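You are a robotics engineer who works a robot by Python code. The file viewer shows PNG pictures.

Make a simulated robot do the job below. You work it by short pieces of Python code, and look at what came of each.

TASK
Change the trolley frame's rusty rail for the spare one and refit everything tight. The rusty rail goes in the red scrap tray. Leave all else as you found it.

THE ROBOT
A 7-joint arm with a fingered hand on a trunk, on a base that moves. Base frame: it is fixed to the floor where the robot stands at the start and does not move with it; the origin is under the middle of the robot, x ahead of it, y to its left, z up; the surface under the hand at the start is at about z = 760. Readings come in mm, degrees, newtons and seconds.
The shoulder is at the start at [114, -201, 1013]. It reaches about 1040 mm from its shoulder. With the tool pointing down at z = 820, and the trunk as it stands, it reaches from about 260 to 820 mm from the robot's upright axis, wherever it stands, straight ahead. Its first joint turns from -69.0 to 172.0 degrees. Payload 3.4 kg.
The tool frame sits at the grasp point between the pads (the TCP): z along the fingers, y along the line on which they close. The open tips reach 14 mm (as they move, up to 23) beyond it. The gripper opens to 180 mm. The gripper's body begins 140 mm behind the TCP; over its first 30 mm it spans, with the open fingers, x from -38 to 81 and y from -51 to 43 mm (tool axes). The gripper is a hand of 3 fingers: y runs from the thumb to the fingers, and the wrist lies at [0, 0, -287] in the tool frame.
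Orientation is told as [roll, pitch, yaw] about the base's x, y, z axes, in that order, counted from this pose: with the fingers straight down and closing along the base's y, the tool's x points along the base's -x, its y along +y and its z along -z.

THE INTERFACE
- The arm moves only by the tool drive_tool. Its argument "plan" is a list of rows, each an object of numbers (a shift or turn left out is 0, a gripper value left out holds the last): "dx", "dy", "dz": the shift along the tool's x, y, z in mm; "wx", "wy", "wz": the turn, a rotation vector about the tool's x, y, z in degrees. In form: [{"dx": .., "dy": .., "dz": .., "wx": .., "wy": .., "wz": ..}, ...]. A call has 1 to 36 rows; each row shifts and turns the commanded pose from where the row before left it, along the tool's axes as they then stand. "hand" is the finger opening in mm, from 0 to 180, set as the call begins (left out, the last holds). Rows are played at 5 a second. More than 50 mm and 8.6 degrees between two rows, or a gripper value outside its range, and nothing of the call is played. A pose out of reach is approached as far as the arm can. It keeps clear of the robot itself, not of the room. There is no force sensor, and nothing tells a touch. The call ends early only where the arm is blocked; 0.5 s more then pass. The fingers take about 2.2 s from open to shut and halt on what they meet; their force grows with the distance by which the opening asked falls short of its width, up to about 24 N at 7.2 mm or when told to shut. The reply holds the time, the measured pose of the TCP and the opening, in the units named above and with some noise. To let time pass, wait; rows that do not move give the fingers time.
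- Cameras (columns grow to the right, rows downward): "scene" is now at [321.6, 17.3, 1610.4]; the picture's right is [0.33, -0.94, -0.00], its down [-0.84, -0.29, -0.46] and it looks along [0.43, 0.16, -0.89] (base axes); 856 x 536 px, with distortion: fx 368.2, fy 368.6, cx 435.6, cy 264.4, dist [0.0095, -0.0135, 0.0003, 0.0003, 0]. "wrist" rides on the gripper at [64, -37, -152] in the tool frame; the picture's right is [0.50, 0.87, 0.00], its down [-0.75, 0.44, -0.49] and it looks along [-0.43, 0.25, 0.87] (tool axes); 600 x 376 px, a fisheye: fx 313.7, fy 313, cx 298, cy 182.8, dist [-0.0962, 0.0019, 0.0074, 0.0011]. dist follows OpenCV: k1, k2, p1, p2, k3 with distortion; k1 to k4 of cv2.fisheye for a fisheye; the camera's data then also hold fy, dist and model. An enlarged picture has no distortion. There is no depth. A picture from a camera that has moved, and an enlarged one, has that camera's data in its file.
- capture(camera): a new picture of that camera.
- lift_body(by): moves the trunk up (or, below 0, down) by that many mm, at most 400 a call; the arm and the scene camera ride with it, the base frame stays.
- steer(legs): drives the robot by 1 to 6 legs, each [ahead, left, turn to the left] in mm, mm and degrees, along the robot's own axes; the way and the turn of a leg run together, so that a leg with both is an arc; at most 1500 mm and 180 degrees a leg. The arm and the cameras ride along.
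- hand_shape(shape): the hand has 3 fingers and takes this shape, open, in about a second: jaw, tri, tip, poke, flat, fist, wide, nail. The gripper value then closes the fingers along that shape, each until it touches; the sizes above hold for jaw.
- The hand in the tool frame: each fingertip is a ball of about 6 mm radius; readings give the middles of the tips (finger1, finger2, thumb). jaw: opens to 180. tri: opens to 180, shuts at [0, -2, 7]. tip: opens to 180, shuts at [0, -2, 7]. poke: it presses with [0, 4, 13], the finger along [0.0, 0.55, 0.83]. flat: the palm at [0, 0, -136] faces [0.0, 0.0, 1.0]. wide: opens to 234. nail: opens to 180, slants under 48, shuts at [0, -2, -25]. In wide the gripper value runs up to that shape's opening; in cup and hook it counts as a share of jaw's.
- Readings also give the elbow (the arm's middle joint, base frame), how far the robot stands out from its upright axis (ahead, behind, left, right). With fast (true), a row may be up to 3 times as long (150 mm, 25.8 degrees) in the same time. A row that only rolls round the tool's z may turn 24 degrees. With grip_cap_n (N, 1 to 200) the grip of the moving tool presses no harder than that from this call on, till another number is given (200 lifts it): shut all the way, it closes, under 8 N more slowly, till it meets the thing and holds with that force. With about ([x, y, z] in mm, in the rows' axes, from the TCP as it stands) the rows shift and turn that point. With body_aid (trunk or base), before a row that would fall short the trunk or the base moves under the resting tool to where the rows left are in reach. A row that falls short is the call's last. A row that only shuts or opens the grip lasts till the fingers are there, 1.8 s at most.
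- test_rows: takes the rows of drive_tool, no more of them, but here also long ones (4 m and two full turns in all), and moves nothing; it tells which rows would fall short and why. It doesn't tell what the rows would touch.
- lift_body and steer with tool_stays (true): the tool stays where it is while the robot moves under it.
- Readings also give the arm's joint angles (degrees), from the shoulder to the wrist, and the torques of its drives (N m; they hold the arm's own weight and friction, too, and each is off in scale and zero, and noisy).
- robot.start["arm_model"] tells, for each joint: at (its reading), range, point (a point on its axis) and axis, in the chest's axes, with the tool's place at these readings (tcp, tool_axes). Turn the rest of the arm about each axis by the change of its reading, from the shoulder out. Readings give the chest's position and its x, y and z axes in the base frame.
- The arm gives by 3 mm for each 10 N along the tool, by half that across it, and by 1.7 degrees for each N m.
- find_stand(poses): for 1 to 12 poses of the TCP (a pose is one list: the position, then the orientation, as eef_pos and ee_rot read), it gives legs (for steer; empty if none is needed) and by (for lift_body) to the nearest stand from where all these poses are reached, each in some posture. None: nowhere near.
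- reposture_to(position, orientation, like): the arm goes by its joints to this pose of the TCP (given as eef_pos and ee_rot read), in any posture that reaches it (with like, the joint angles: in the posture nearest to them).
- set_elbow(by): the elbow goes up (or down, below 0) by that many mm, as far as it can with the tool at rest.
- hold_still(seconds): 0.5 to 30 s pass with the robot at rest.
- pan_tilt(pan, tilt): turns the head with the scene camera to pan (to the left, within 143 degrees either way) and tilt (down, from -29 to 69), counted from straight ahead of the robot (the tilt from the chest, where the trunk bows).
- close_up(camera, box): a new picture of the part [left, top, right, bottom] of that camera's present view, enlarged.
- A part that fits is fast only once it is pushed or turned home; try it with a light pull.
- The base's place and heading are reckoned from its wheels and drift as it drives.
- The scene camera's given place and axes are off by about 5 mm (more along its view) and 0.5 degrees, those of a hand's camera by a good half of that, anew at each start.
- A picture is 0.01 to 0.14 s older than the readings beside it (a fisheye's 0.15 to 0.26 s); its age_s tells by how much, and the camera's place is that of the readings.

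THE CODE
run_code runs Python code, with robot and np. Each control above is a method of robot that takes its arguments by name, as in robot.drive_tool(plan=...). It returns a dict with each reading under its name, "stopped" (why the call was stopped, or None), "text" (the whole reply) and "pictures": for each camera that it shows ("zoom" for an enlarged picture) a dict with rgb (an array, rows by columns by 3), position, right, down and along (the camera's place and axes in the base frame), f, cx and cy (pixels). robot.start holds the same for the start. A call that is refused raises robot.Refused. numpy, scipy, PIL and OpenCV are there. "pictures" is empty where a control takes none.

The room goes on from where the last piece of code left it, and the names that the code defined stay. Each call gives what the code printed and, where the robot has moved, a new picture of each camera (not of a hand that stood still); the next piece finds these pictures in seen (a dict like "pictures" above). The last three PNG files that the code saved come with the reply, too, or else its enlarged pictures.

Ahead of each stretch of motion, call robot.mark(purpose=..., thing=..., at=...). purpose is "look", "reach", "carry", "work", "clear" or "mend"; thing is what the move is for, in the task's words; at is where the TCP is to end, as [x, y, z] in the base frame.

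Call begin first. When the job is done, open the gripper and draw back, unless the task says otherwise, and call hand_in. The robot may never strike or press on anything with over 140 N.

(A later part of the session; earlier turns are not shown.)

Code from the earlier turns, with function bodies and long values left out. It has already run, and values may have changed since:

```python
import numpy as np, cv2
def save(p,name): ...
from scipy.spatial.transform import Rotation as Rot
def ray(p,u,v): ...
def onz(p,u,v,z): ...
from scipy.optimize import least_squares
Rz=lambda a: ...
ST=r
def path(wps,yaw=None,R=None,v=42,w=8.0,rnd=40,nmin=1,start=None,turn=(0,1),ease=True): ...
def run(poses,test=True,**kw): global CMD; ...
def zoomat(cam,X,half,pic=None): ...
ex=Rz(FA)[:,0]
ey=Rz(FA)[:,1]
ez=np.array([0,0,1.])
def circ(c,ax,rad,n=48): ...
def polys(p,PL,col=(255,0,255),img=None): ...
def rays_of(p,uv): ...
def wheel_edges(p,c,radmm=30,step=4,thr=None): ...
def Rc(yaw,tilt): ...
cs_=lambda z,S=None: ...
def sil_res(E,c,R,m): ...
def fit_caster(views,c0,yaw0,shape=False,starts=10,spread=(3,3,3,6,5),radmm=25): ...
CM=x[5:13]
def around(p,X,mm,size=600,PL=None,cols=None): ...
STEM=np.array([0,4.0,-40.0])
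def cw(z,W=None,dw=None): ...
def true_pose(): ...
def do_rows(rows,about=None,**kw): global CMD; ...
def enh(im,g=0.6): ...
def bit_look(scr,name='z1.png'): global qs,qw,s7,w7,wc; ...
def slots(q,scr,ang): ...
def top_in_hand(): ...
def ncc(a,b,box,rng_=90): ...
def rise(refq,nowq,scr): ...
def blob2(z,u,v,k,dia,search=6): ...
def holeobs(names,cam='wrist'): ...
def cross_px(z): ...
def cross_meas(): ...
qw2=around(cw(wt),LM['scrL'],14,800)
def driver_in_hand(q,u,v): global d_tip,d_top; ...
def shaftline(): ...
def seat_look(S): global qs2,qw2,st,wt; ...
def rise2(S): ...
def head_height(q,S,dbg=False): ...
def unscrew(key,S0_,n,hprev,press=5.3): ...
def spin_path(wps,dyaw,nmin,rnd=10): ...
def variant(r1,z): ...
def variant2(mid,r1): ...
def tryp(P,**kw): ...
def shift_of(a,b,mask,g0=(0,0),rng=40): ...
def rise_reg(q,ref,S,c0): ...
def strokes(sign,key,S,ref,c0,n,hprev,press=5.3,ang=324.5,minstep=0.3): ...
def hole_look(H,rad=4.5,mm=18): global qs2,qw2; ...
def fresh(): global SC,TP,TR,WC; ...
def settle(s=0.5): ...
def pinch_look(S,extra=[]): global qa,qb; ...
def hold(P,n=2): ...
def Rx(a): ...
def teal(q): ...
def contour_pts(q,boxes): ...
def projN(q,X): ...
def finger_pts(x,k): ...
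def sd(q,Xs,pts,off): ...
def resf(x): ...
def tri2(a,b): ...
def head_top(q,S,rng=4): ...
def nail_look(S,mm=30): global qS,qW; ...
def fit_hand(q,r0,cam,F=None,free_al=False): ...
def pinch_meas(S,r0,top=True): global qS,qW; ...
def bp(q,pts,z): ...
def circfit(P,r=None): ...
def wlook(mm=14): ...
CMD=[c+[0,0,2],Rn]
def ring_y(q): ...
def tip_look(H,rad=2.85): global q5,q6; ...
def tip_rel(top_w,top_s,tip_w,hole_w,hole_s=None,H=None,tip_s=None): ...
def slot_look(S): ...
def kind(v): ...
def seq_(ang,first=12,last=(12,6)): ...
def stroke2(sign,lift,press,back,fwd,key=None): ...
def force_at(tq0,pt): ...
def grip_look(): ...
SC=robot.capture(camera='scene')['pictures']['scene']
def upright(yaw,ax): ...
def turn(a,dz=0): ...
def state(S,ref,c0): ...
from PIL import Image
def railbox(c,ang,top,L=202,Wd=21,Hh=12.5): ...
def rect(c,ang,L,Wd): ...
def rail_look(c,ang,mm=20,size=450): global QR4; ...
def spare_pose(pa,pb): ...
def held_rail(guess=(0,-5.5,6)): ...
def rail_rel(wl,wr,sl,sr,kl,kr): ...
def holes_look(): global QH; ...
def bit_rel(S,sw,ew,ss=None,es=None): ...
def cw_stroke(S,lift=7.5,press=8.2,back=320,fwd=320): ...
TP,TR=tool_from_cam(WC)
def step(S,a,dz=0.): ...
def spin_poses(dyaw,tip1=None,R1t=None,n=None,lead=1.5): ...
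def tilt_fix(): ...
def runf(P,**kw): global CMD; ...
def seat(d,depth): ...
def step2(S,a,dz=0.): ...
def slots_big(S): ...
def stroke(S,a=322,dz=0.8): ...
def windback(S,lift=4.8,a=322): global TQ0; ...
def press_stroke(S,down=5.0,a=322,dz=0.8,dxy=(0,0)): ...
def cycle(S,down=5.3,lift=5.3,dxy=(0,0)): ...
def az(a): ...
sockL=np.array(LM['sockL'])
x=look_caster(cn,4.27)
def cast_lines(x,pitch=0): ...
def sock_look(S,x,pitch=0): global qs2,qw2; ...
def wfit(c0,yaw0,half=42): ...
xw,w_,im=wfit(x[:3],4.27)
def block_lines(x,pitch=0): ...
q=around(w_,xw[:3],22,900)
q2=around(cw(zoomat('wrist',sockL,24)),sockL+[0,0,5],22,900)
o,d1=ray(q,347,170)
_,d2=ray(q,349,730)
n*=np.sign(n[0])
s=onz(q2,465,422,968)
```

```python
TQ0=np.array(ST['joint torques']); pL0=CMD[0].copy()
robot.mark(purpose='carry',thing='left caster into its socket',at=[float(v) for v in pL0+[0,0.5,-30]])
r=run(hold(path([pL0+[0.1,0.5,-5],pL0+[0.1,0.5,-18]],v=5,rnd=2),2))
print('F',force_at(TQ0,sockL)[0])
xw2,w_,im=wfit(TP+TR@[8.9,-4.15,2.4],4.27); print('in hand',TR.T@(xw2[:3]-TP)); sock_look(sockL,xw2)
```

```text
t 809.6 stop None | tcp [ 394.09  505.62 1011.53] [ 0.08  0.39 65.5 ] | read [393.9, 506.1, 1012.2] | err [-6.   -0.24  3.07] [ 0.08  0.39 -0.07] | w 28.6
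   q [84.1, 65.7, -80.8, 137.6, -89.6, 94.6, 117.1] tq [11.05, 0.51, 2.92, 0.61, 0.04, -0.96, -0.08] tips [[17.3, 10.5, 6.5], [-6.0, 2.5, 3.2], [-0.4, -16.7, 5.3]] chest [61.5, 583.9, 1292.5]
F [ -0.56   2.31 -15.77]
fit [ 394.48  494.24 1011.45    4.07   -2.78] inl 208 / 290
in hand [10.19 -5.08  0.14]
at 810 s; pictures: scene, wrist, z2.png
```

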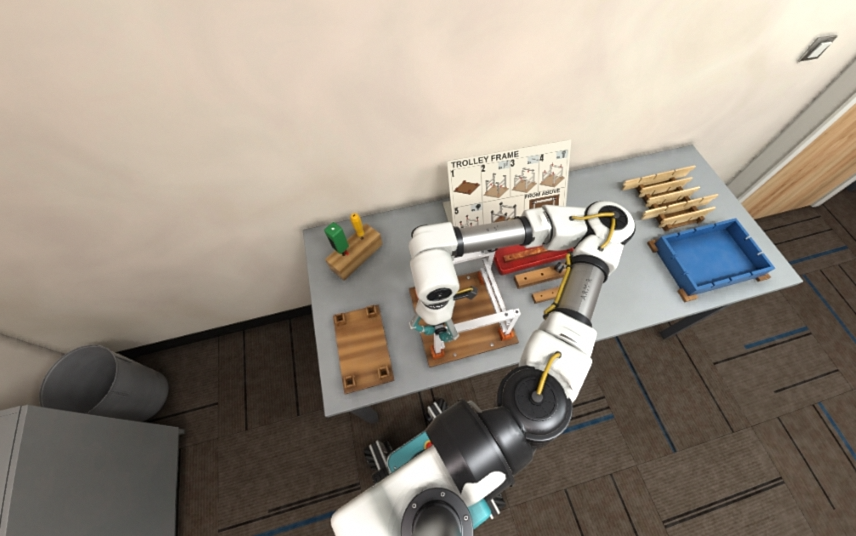

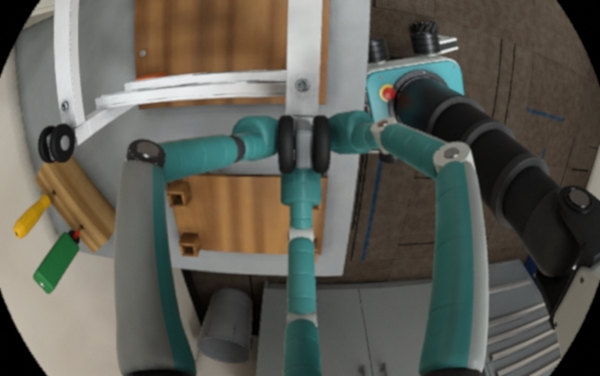

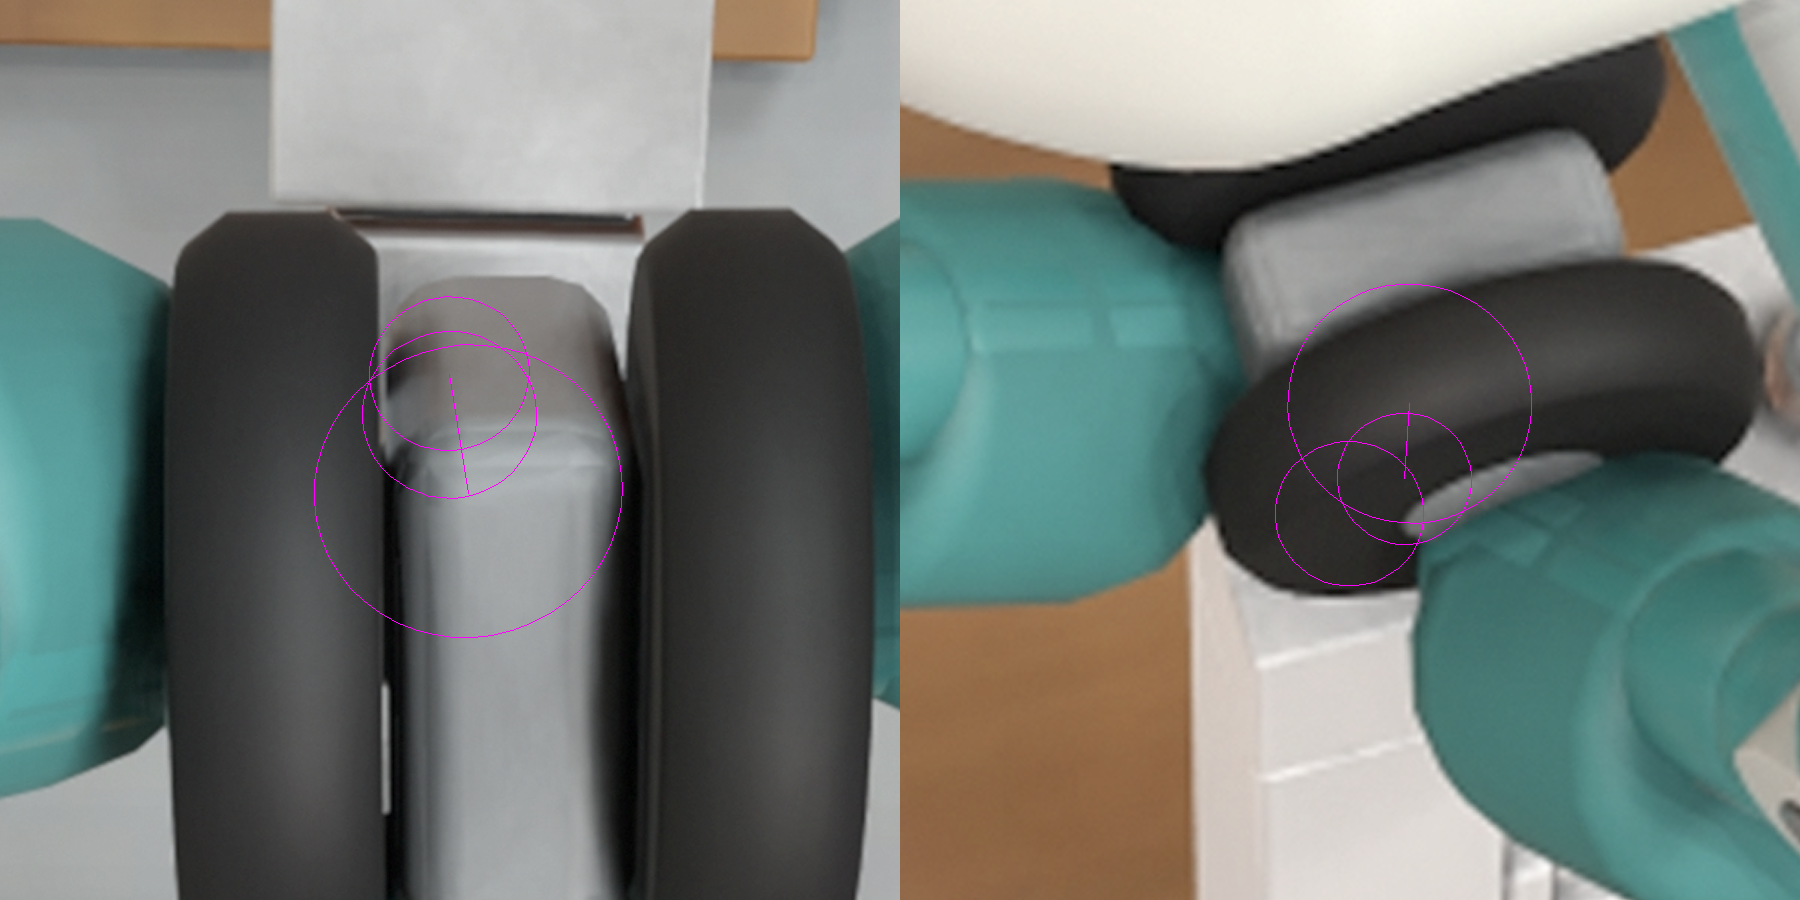

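```python
import os,glob
print(os.getcwd()); fs=sorted(glob.glob('*')); print(len(fs),fs[:160])
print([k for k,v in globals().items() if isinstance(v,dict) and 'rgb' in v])
```

```text
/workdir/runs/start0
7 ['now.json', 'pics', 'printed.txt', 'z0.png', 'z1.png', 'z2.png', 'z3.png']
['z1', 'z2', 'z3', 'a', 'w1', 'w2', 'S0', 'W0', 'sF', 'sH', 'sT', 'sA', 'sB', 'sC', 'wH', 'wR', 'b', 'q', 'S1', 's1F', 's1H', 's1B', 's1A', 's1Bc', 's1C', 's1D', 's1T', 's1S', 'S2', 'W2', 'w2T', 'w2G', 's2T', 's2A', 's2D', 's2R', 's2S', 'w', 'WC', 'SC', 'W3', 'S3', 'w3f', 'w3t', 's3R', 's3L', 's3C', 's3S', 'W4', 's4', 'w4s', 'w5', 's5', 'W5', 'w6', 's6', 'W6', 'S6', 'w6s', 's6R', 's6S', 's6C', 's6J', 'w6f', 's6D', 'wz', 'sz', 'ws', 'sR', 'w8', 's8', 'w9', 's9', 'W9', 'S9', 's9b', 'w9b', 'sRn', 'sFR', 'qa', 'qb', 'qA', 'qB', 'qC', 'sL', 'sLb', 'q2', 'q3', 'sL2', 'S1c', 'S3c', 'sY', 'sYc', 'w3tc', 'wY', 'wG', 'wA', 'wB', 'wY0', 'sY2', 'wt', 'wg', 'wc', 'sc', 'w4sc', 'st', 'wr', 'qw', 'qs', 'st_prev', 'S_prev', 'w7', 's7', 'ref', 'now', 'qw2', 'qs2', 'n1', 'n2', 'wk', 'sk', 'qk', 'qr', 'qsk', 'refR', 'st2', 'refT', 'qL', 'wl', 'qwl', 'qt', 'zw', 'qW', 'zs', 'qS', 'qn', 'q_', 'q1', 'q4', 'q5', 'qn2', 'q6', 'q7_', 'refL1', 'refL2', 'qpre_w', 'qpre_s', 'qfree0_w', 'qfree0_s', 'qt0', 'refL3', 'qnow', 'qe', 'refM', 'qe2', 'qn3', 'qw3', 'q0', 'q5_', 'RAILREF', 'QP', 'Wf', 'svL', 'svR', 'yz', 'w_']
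at 810 s; pictures: none, as the robot has not moved
```

```python
fs=sorted(glob.glob('pics/*zoom.png'),key=lambda f:int(os.path.basename(f).split('_')[0])); print(len(fs),[os.path.basename(f) for f in fs[:110]])
sel=fs[40:100]; ims=[]
for f in sel:
    im=np.array(Image.open(f).convert('RGB').resize((196,150))); cv2.putText(im,os.path.basename(f).split('_')[0],(3,16),0,.55,(255,255,0),2); ims.append(im)
save(np.vstack([np.hstack(ims[i:i+10]) for i in range(0,60,10)]),'z3.png')
```

```text
1010 ['002_zoom.png', '003_zoom.png', '004_zoom.png', '005_zoom.png', '006_zoom.png', '007_zoom.png', '008_zoom.png', '009_zoom.png', '010_zoom.png', '011_zoom.png', '012_zoom.png', '013_zoom.png', '014_zoom.png', '015_zoom.png', '016_zoom.png', '017_zoom.png', '018_zoom.png', '019_zoom.png', '020_zoom.png', '021_zoom.png', '022_zoom.png', '023_zoom.png', '024_zoom.png', '025_zoom.png', '026_zoom.png', '027_zoom.png', '032_zoom.png', '050_zoom.png', '051_zoom.png', '052_zoom.png', '053_zoom.png', '054_zoom.png', '055_zoom.png', '056_zoom.png', '057_zoom.png', '058_zoom.png', '059_zoom.png', '060_zoom.png', '061_zoom.png', '065_zoom.png', '066_zoom.png', '067_zoom.png', '068_zoom.png', '069_zoom.png', '070_zoom.png', '071_zoom.png', '085_zoom.png', '087_zoom.png', '088_zoom.png', '089_zoom.png', '090_zoom.png', '091_zoom.png', '092_zoom.png', '097_zoom.png', '098_zoom.png', '099_zoom.png', '105_zoom.png', '106_zoom.png', '112_zoom.png', '113_zoom.png', '115_zoom.png', '116_zoom.png', '117_zoom.png', '118_zoom.png', '119_zoom.png', '120_zoom.png', '121_zoom.png', '122_zoom.png', '123_zoom.png', '128_zoom.png', '129_zoom.png', '130_zoom.png', '131_zoom.png', '133_zoom.png', '134_zoom.png', '139_zoom.png', '140_zoom.png', '141_zoom.png', '142_zoom.png', '143_zoom.png', '149_zoom.png', '150_zoom.png',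 '151_zoom.png', '152_zoom.png', '154_zoom.png', '155_zoom.png', '156_zoom.png', '157_zoom.png', '158_zoom.png', '159_zoom.png', '160_zoom.png', '161_zoom.png', '162_zoom.png', '163_zoom.png', '164_zoom.png', '165_zoom.png', '166_zoom.png', '167_zoom.png', '168_zoom.png', '173_zoom.png', '174_zoom.png', '180_zoom.png', '181_zoom.png', '191_zoom.png', '192_zoom.png', '193_zoom.png', '199_zoom.png', '200_zoom.png', '206_zoom.png', '207_zoom.png']
at 810 s; pictures: z3.png
```

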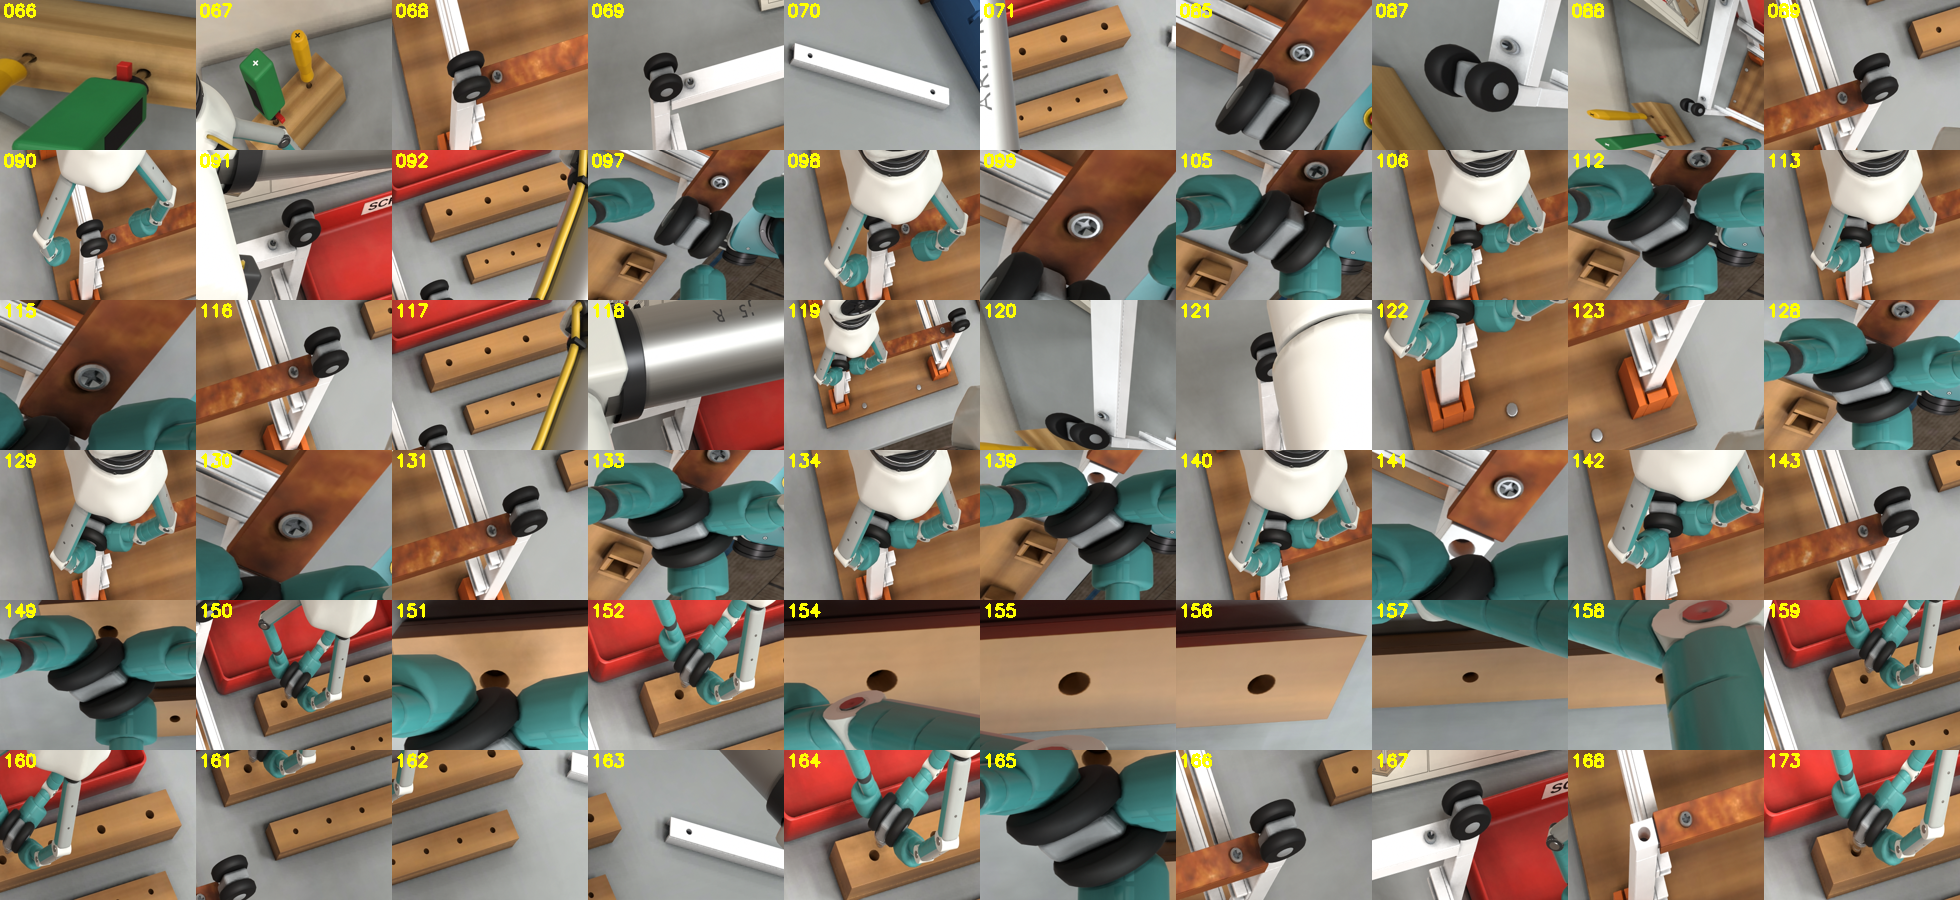

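```python
def ld(n): return np.array(Image.open('pics/%03d_zoom.png'%n).convert('RGB'))
ims=[]
for n in (152,164,173,174,180,181,191,192,193,199,200,206,207):
    im=cv2.resize(ld(n),(480,340)); cv2.putText(im,str(n),(3,20),0,.7,(255,255,0),2); ims.append(im)
ims+= [ims[0]*0]*3
save(np.vstack([np.hstack(ims[i:i+4]) for i in range(0,16,4)]),'z3.png')
```

```text
at 810 s; pictures: z3.png
```

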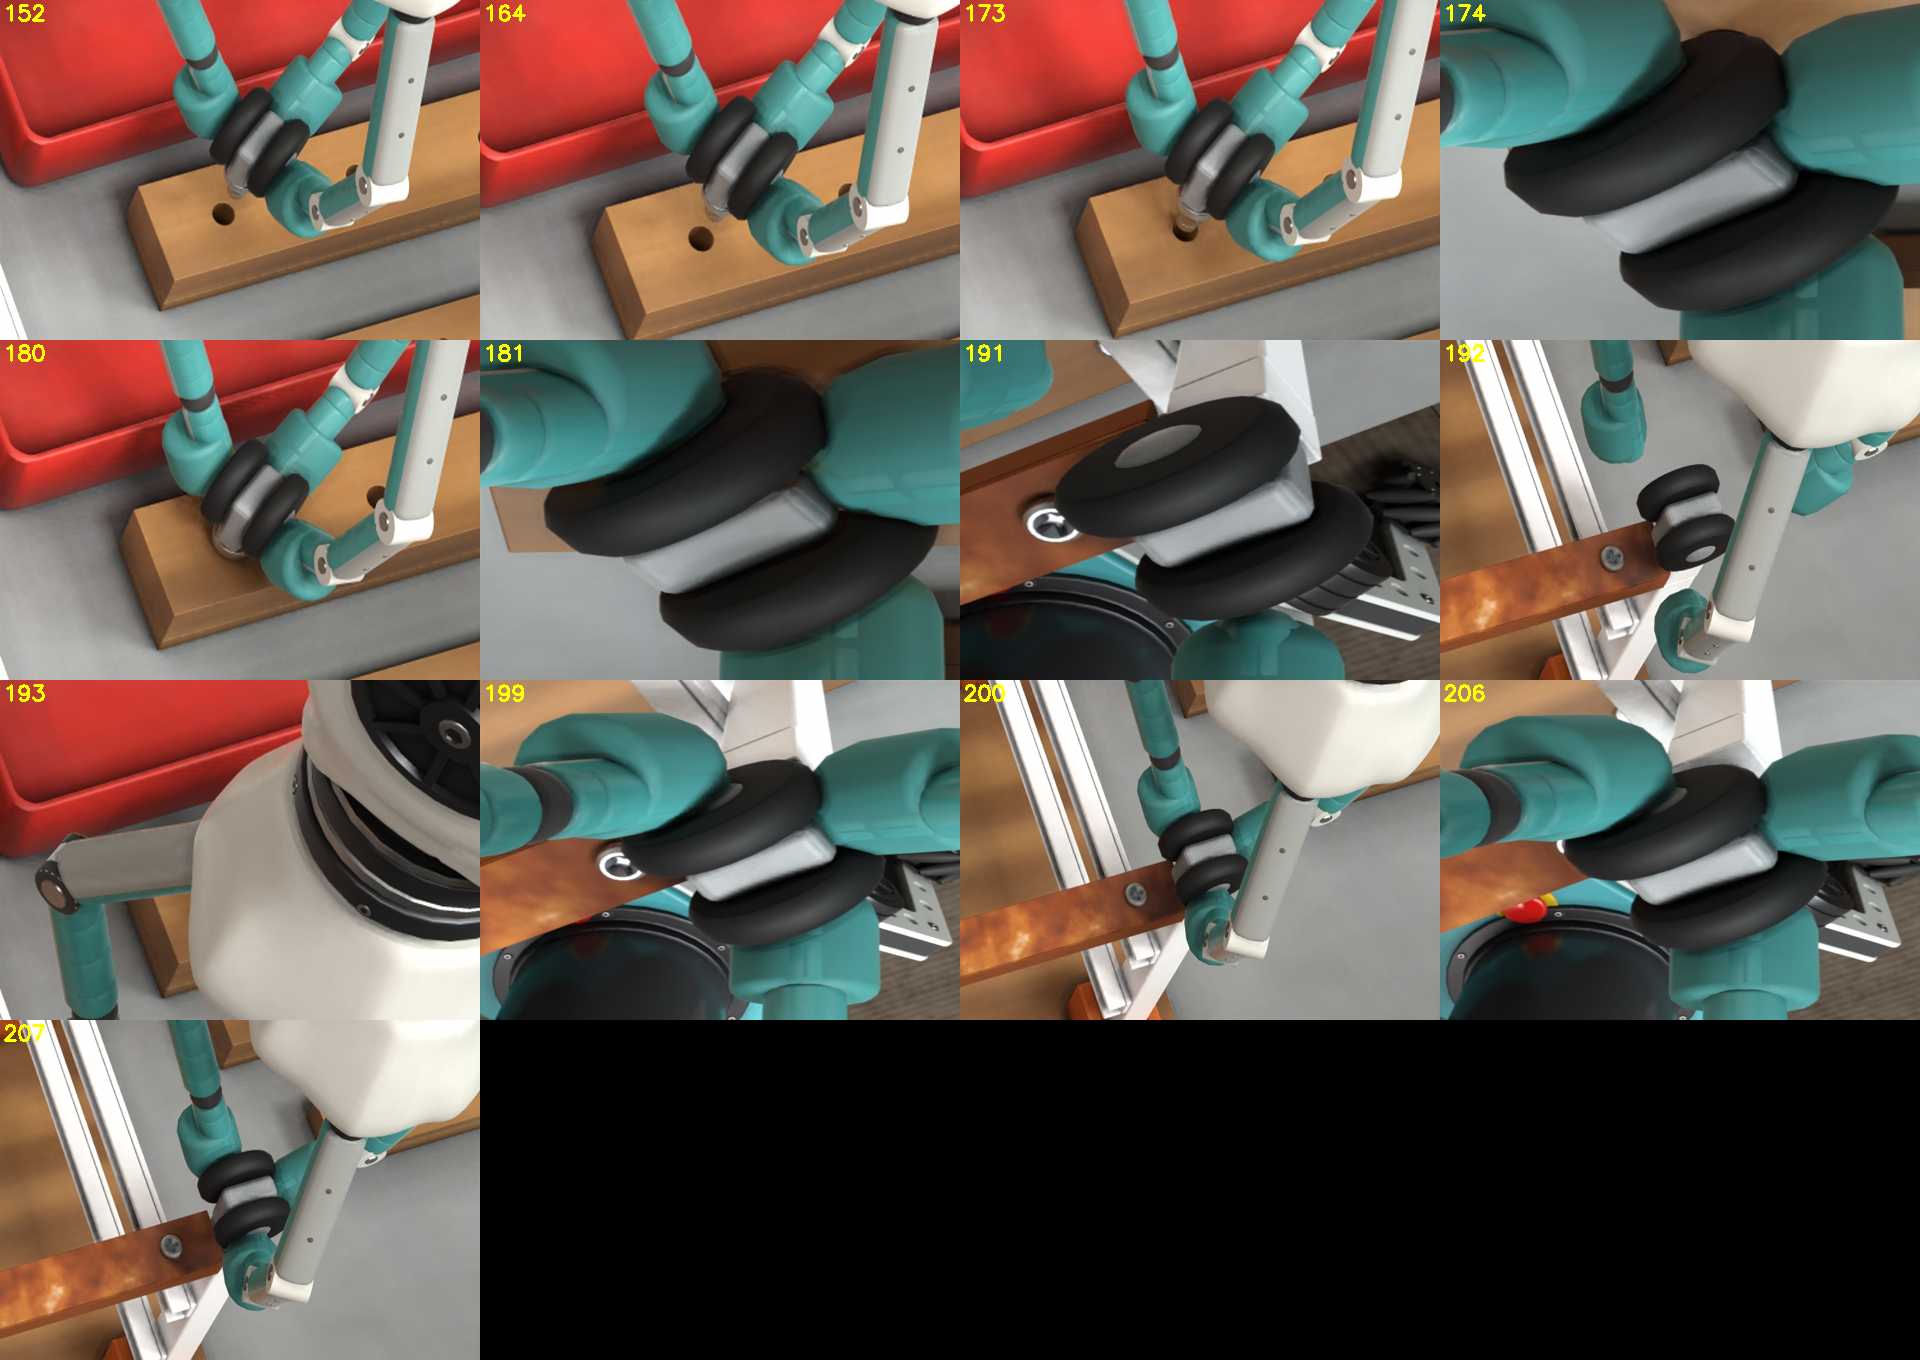

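```python
def cr(n,u,v,h):
    im=ld(n); H,W=im.shape[:2]; u=int(u/480*W); v=int(v/340*H); return cv2.resize(enh(im[v-h:v+h,u-h:u+h],.8),(640,640),interpolation=cv2.INTER_CUBIC)
a=np.hstack([cr(164,238,205,70),cr(173,232,212,70),cr(180,238,200,70)])
b=np.hstack([cr(141,220,222,90),cr(168,185,190,70),cr(139,288,70,70)])
save(np.vstack([a,b]),'z3.png')
```

```text
at 810 s; pictures: z3.png
```

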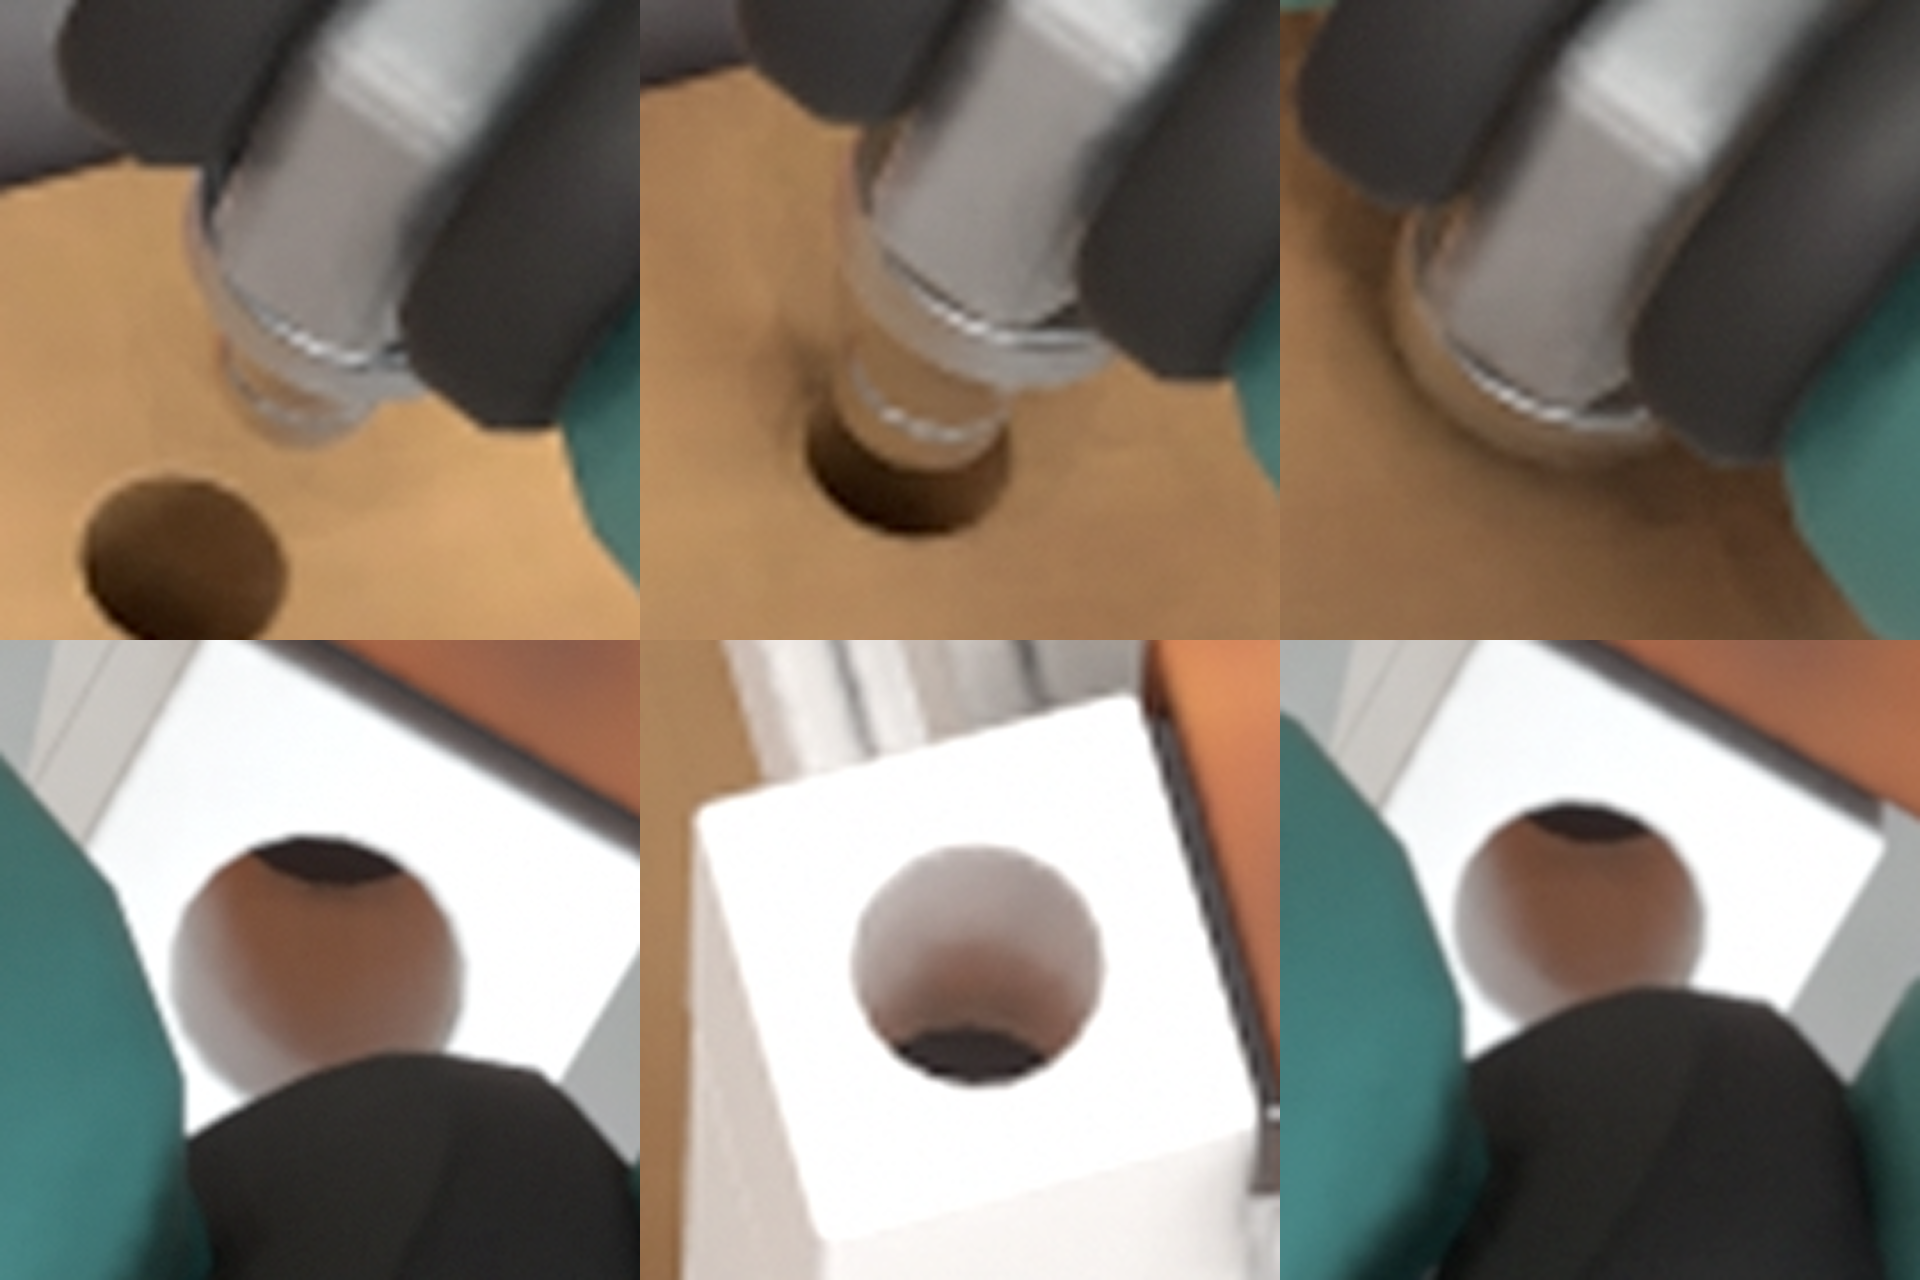

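```python
fs=sorted(glob.glob('pics/*zoom.png'),key=lambda f:int(os.path.basename(f).split('_')[0])); 
for f in fs[-22:]:
    im=Image.open(f); print(f,im.size,{k:str(v)[:230] for k,v in im.info.items()})
```

```text
pics/2501_zoom.png (600, 600) {}
pics/2502_zoom.png (856, 537) {}
pics/2503_zoom.png (600, 600) {}
pics/2509_zoom.png (600, 600) {}
pics/2510_zoom.png (600, 600) {}
pics/2512_zoom.png (856, 537) {}
pics/2513_zoom.png (856, 537) {}
pics/2514_zoom.png (856, 537) {}
pics/2515_zoom.png (856, 537) {}
pics/2526_zoom.png (600, 600) {}
pics/2527_zoom.png (856, 537) {}
pics/2533_zoom.png (600, 600) {}
pics/2539_zoom.png (600, 600) {}
pics/2545_zoom.png (600, 600) {}
pics/2546_zoom.png (856, 537) {}
pics/2548_zoom.png (600, 600) {}
pics/2549_zoom.png (856, 537) {}
pics/2550_zoom.png (600, 600) {}
pics/2551_zoom.png (600, 600) {}
pics/2556_zoom.png (600, 600) {}
pics/2557_zoom.png (600, 600) {}
pics/2558_zoom.png (856, 537) {}
at 810 s; pictures: none, as the robot has not moved
```

```python
ims=[]
for n in (2526,2533,2550,2556):
    im=np.array(Image.open('pics/%d_zoom.png'%n).convert('RGB')); ims.append(im)
def prof(im,u0,u1): return cv2.GaussianBlur(im.astype(float),(0,0),.8)[:,u0:u1].mean(1)
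def edges(pr,k=8):
    g=np.linalg.norm(np.gradient(pr,axis=0),axis=1); out=[]
    for i in range(2,len(g)-2):
        if g[i]>=g[i-2:i+3].max() and g[i]>3: out.append((round(i+.5*(g[i-1]-g[i+1])/(g[i-1]-2*g[i]+g[i+1]),1),round(g[i],0)))
    return out
save(np.vstack([np.hstack(ims[:2]),np.hstack(ims[2:])]),'z3.png')
```

```text
at 810 s; pictures: z3.png
```

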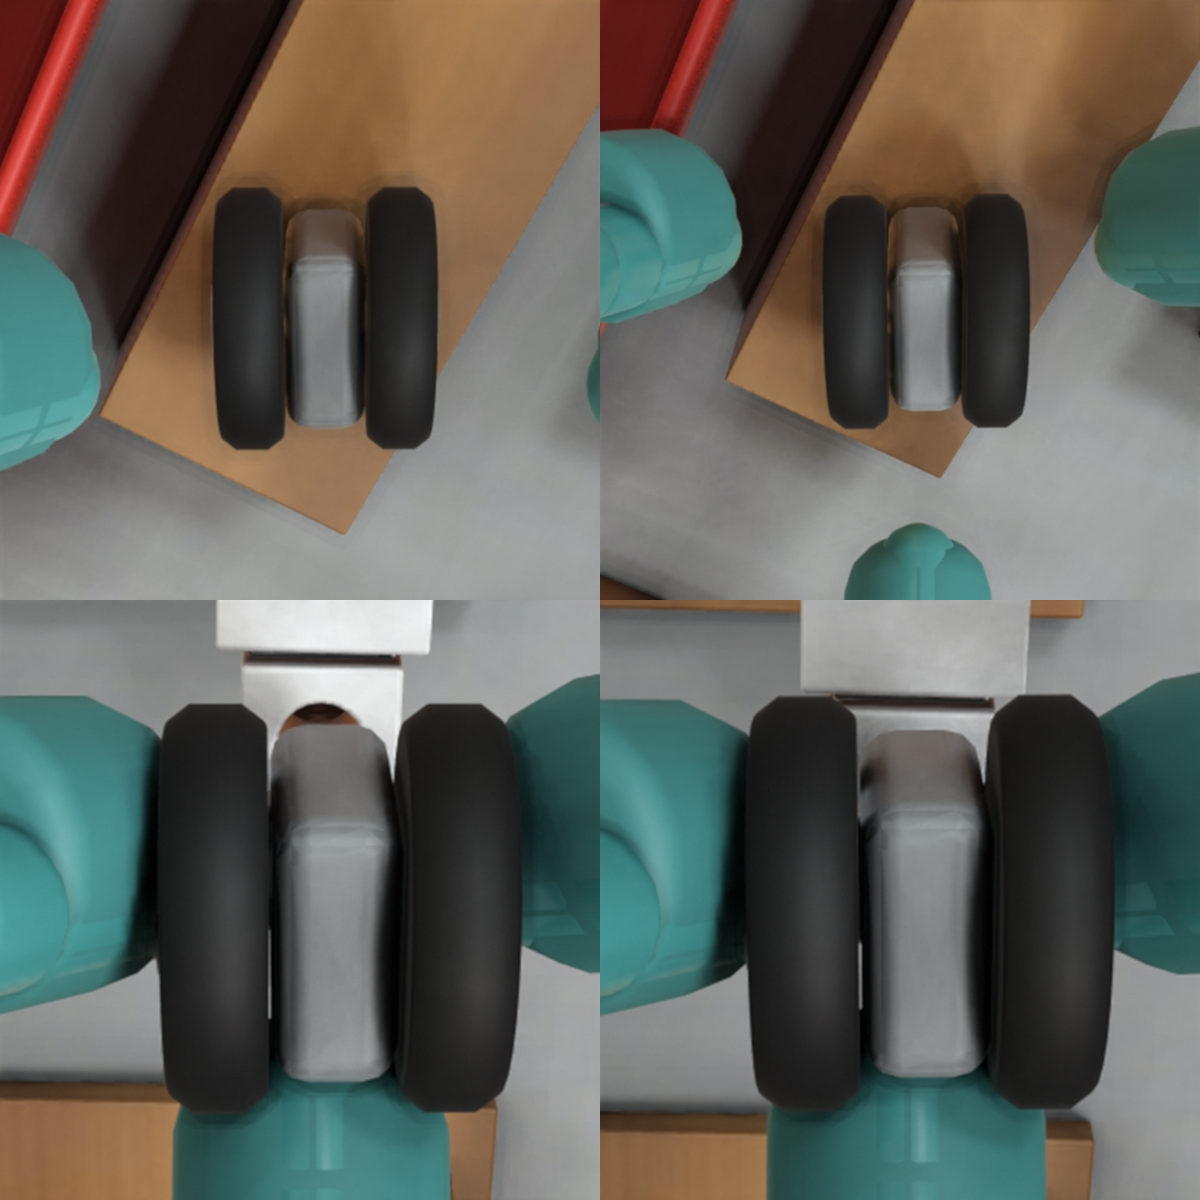

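```python
cols=[((238,260),(314,336),(390,412)),((245,268),(314,336),(383,405)),((205,230),(318,345),(440,470)),((195,222),(308,335),(430,460))]
for im,c in zip(ims,cols):
    print([edges(prof(im,*cc)) for cc in c])
```

```text
[[(93.7, 5.0), (102.1, 5.0), (110.6, 4.0), (113.7, 4.0), (171.0, 3.0), (176.1, 6.0), (187.2, 23.0), (449.3, 42.0), (486.3, 6.0)], [(193.2, 4.0), (198.1, 9.0), (209.0, 12.0), (255.5, 14.0), (264.4, 8.0), (270.7, 5.0), (419.2, 3.0), (428.2, 10.0), (524.0, 7.0), (529.2, 8.0)], [(170.6, 3.0), (175.1, 4.0), (186.5, 26.0), (448.5, 43.0)]]
[[(102.2, 4.0), (109.7, 3.0), (120.8, 3.0), (183.8, 4.0), (195.2, 18.0), (428.4, 32.0), (442.9, 6.0), (554.4, 7.0), (559.8, 7.0)], [(1.9, 3.0), (191.4, 4.0), (196.3, 7.0), (206.6, 14.0), (260.4, 14.0), (268.9, 9.0), (274.8, 7.0), (279.0, 4.0), (402.7, 4.0), (410.5, 30.0), (468.5, 10.0), (473.7, 12.0), (523.1, 26.0), (531.3, 4.0)], [(1.6, 4.0), (177.9, 3.0), (182.3, 4.0), (193.4, 20.0), (427.0, 61.0)]]
[[(46.2, 11.0), (103.5, 51.0), (513.5, 4.0), (523.9, 6.0), (528.4, 4.0)], [(52.5, 66.0), (66.8, 50.0), (103.4, 56.0), (114.1, 7.0), (117.5, 7.0), (123.8, 26.0), (221.8, 6.0), (226.1, 5.0), (233.8, 6.0), (245.9, 4.0), (470.2, 4.0), (481.3, 25.0), (492.2, 10.0), (496.9, 5.0), (569.2, 9.0), (588.2, 4.0)], [(103.4, 58.0), (511.9, 38.0)]]
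[[(89.5, 12.0), (95.9, 36.0), (510.9, 5.0), (521.8, 6.0)], [(95.9, 41.0), (111.0, 35.0), (117.8, 10.0), (129.5, 31.0), (202.8, 6.0), (210.0, 5.0), (217.9, 6.0), (228.4, 4.0), (464.8, 3.0), (472.4, 7.0), (476.9, 24.0), (487.7, 10.0), (492.6, 4.0), (501.8, 3.0), (561.6, 8.0), (581.2, 4.0)], [(14.4, 12.0), (17.7, 15.0), (28.3, 4.0), (94.4, 47.0), (508.6, 20.0), (539.1, 10.0)]]
at 810 s; pictures: none, as the robot has not moved
```

```python
def sfit(c0,yaw,tilt=0,half=14):
    s=cs_(zoomat('scene',c0,half)); uv=wheel_edges(s,c0,24,4); E=[rays_of(s,uv)]
    f=lambda p:sil_res(E,np.r_[p,c0[2]],Rc(yaw,tilt),CM)
    p=np.array(c0[:2],float)
    for fs in(.8,.25): p=least_squares(f,p,loss='cauchy',f_scale=fs).x
    print('scene fit',p,(np.abs(f(p))<.4).sum(),len(uv)); return np.r_[p,c0[2]],s
cs0,s_=sfit(np.array([395,495,1010.]),5,-.5)
def post_lines(S): return [np.array([S+a*8*ex+b*8*ey for a,b in((-1,-1),(1,-1),(1,1),(-1,1),(-1,-1))]),np.array([S-8*ex+8*ey,S-8*ex+8*ey-[0,0,60]]),np.array([S-8*ex-8*ey,S-8*ex-8*ey-[0,0,60]])]
Ss=sockL+[0.35,-0.4,0]
q=around(s_,sockL+[0,0,15],28,900); qq=around(cw(zoomat('wrist',sockL,30)),sockL+[0,0,5],22,900)
Sw=onz(qq,484,396,968); print('wrist socket',Sw)
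save(np.hstack([polys(q,post_lines(Ss)+block_lines(np.r_[cs0,5,-.5],4.6),img=enh(q['rgb'],.7)),polys(qq,post_lines(Sw),img=enh(qq['rgb'],.8))]),'z2.png')
Rk=Rc(5,-.5)@Rot.from_euler('x',4.6,degrees=True).as_matrix()
print('tip-sock scene',cs0+Rk@[0,4.15,-42]-Ss)
```

```text
scene fit [395.4  497.16] 103 180
wrist socket [394.17 500.48 968.  ]
tip-sock scene [-1.03  3.38  0.51]
at 810 s; pictures: z2.png
```

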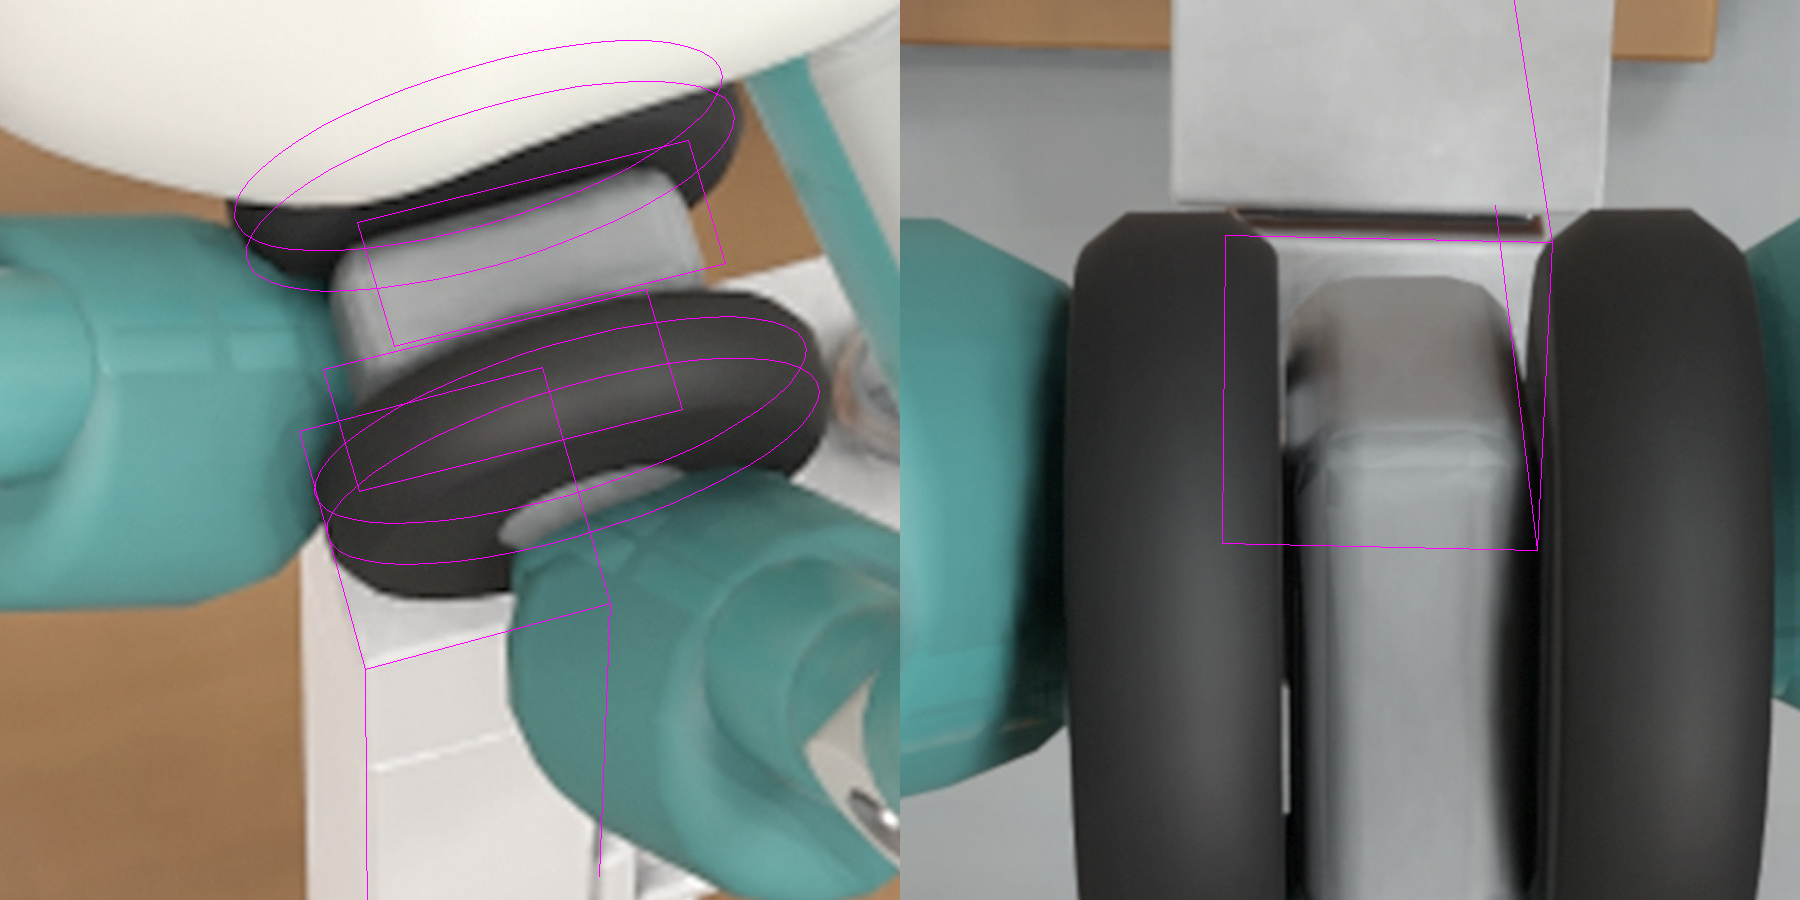

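```python
robot.mark(purpose='mend',thing='left caster stem off the socket rim',at=[float(v) for v in CMD[0]+[0,-3,10]])
p0=CMD[0].copy()
r=run(hold(path([p0+[0,-0.5,7],p0+[0.2,-3.0,10.5]],v=4,rnd=1.5,ease=False),2))
print('F',force_at(TQ0,sockL)[0])
CM[0]=16.0
def pitch_of(w,c):
    """pitch of the caster (deg, + = stem swung to its own side) from the outline in a hand-camera close-up"""
    q=around(w,c,20,800); im=q['rgb']; return q
cg=TP+TR@[7.5,-3.6,7]
xw,w_,im=wfit(cg,5.); print('in hand',TR.T@(xw[:3]-TP))
cs0,s_=sfit(xw[:3],5,-.5)
q=around(s_,sockL+[0,0,15],28,900); qq=around(cw(zoomat('wrist',sockL,30)),sockL+[0,0,5],22,900)
save(np.hstack([polys(q,post_lines(Ss)+block_lines(np.r_[cs0,5,-.5],0),img=enh(q['rgb'],.7)),polys(qq,post_lines(sockL),img=enh(qq['rgb'],.8))]),'z2.png')
print([edges(prof(w_['rgb'],*cc)) for cc in ((200,225),(315,340),(435,465))]); save(w_['rgb'],'z1.png')
```

```text
t 812.1 stop None | tcp [ 395.04  503.73 1015.3 ] [ 0.31  0.36 65.53] | read [393.8, 501.3, 1017.2] | err [-5.25  0.86 -3.66] [ 0.31  0.36 -0.04] | w 27.9
   q [84.4, 66.4, -80.3, 137.9, -88.8, 94.8, 116.6] tq [14.07, 1.93, 6.01, 0.62, 0.85, -0.15, -0.1] tips [[17.3, 10.5, 6.5], [-6.9, 4.5, 3.8], [-0.4, -16.7, 5.3]] chest [61.6, 584.6, 1292.4]
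F [-0.22  0.1  -2.04]
fit [ 395.11  494.7  1011.42    5.02   -2.76] inl 202 / 274
in hand [ 8.17 -3.82  3.91]
scene fit [395.26 495.66] 100 183
[[(20.9, 4.0), (104.6, 11.0), (110.2, 49.0), (519.4, 5.0), (521.7, 5.0), (532.3, 6.0), (536.9, 4.0)], [(110.7, 58.0), (121.4, 29.0), (125.7, 33.0), (134.4, 36.0), (224.9, 7.0), (230.2, 5.0), (238.6, 6.0), (248.9, 4.0), (477.8, 6.0), (489.2, 29.0), (499.7, 9.0), (504.6, 4.0), (510.6, 4.0), (576.3, 9.0), (595.1, 4.0)], [(22.9, 15.0), (26.3, 17.0), (37.3, 6.0), (108.7, 63.0), (519.4, 15.0), (543.3, 9.0)]]
at 812 s; pictures: scene, wrist, z2.png, z1.png
```

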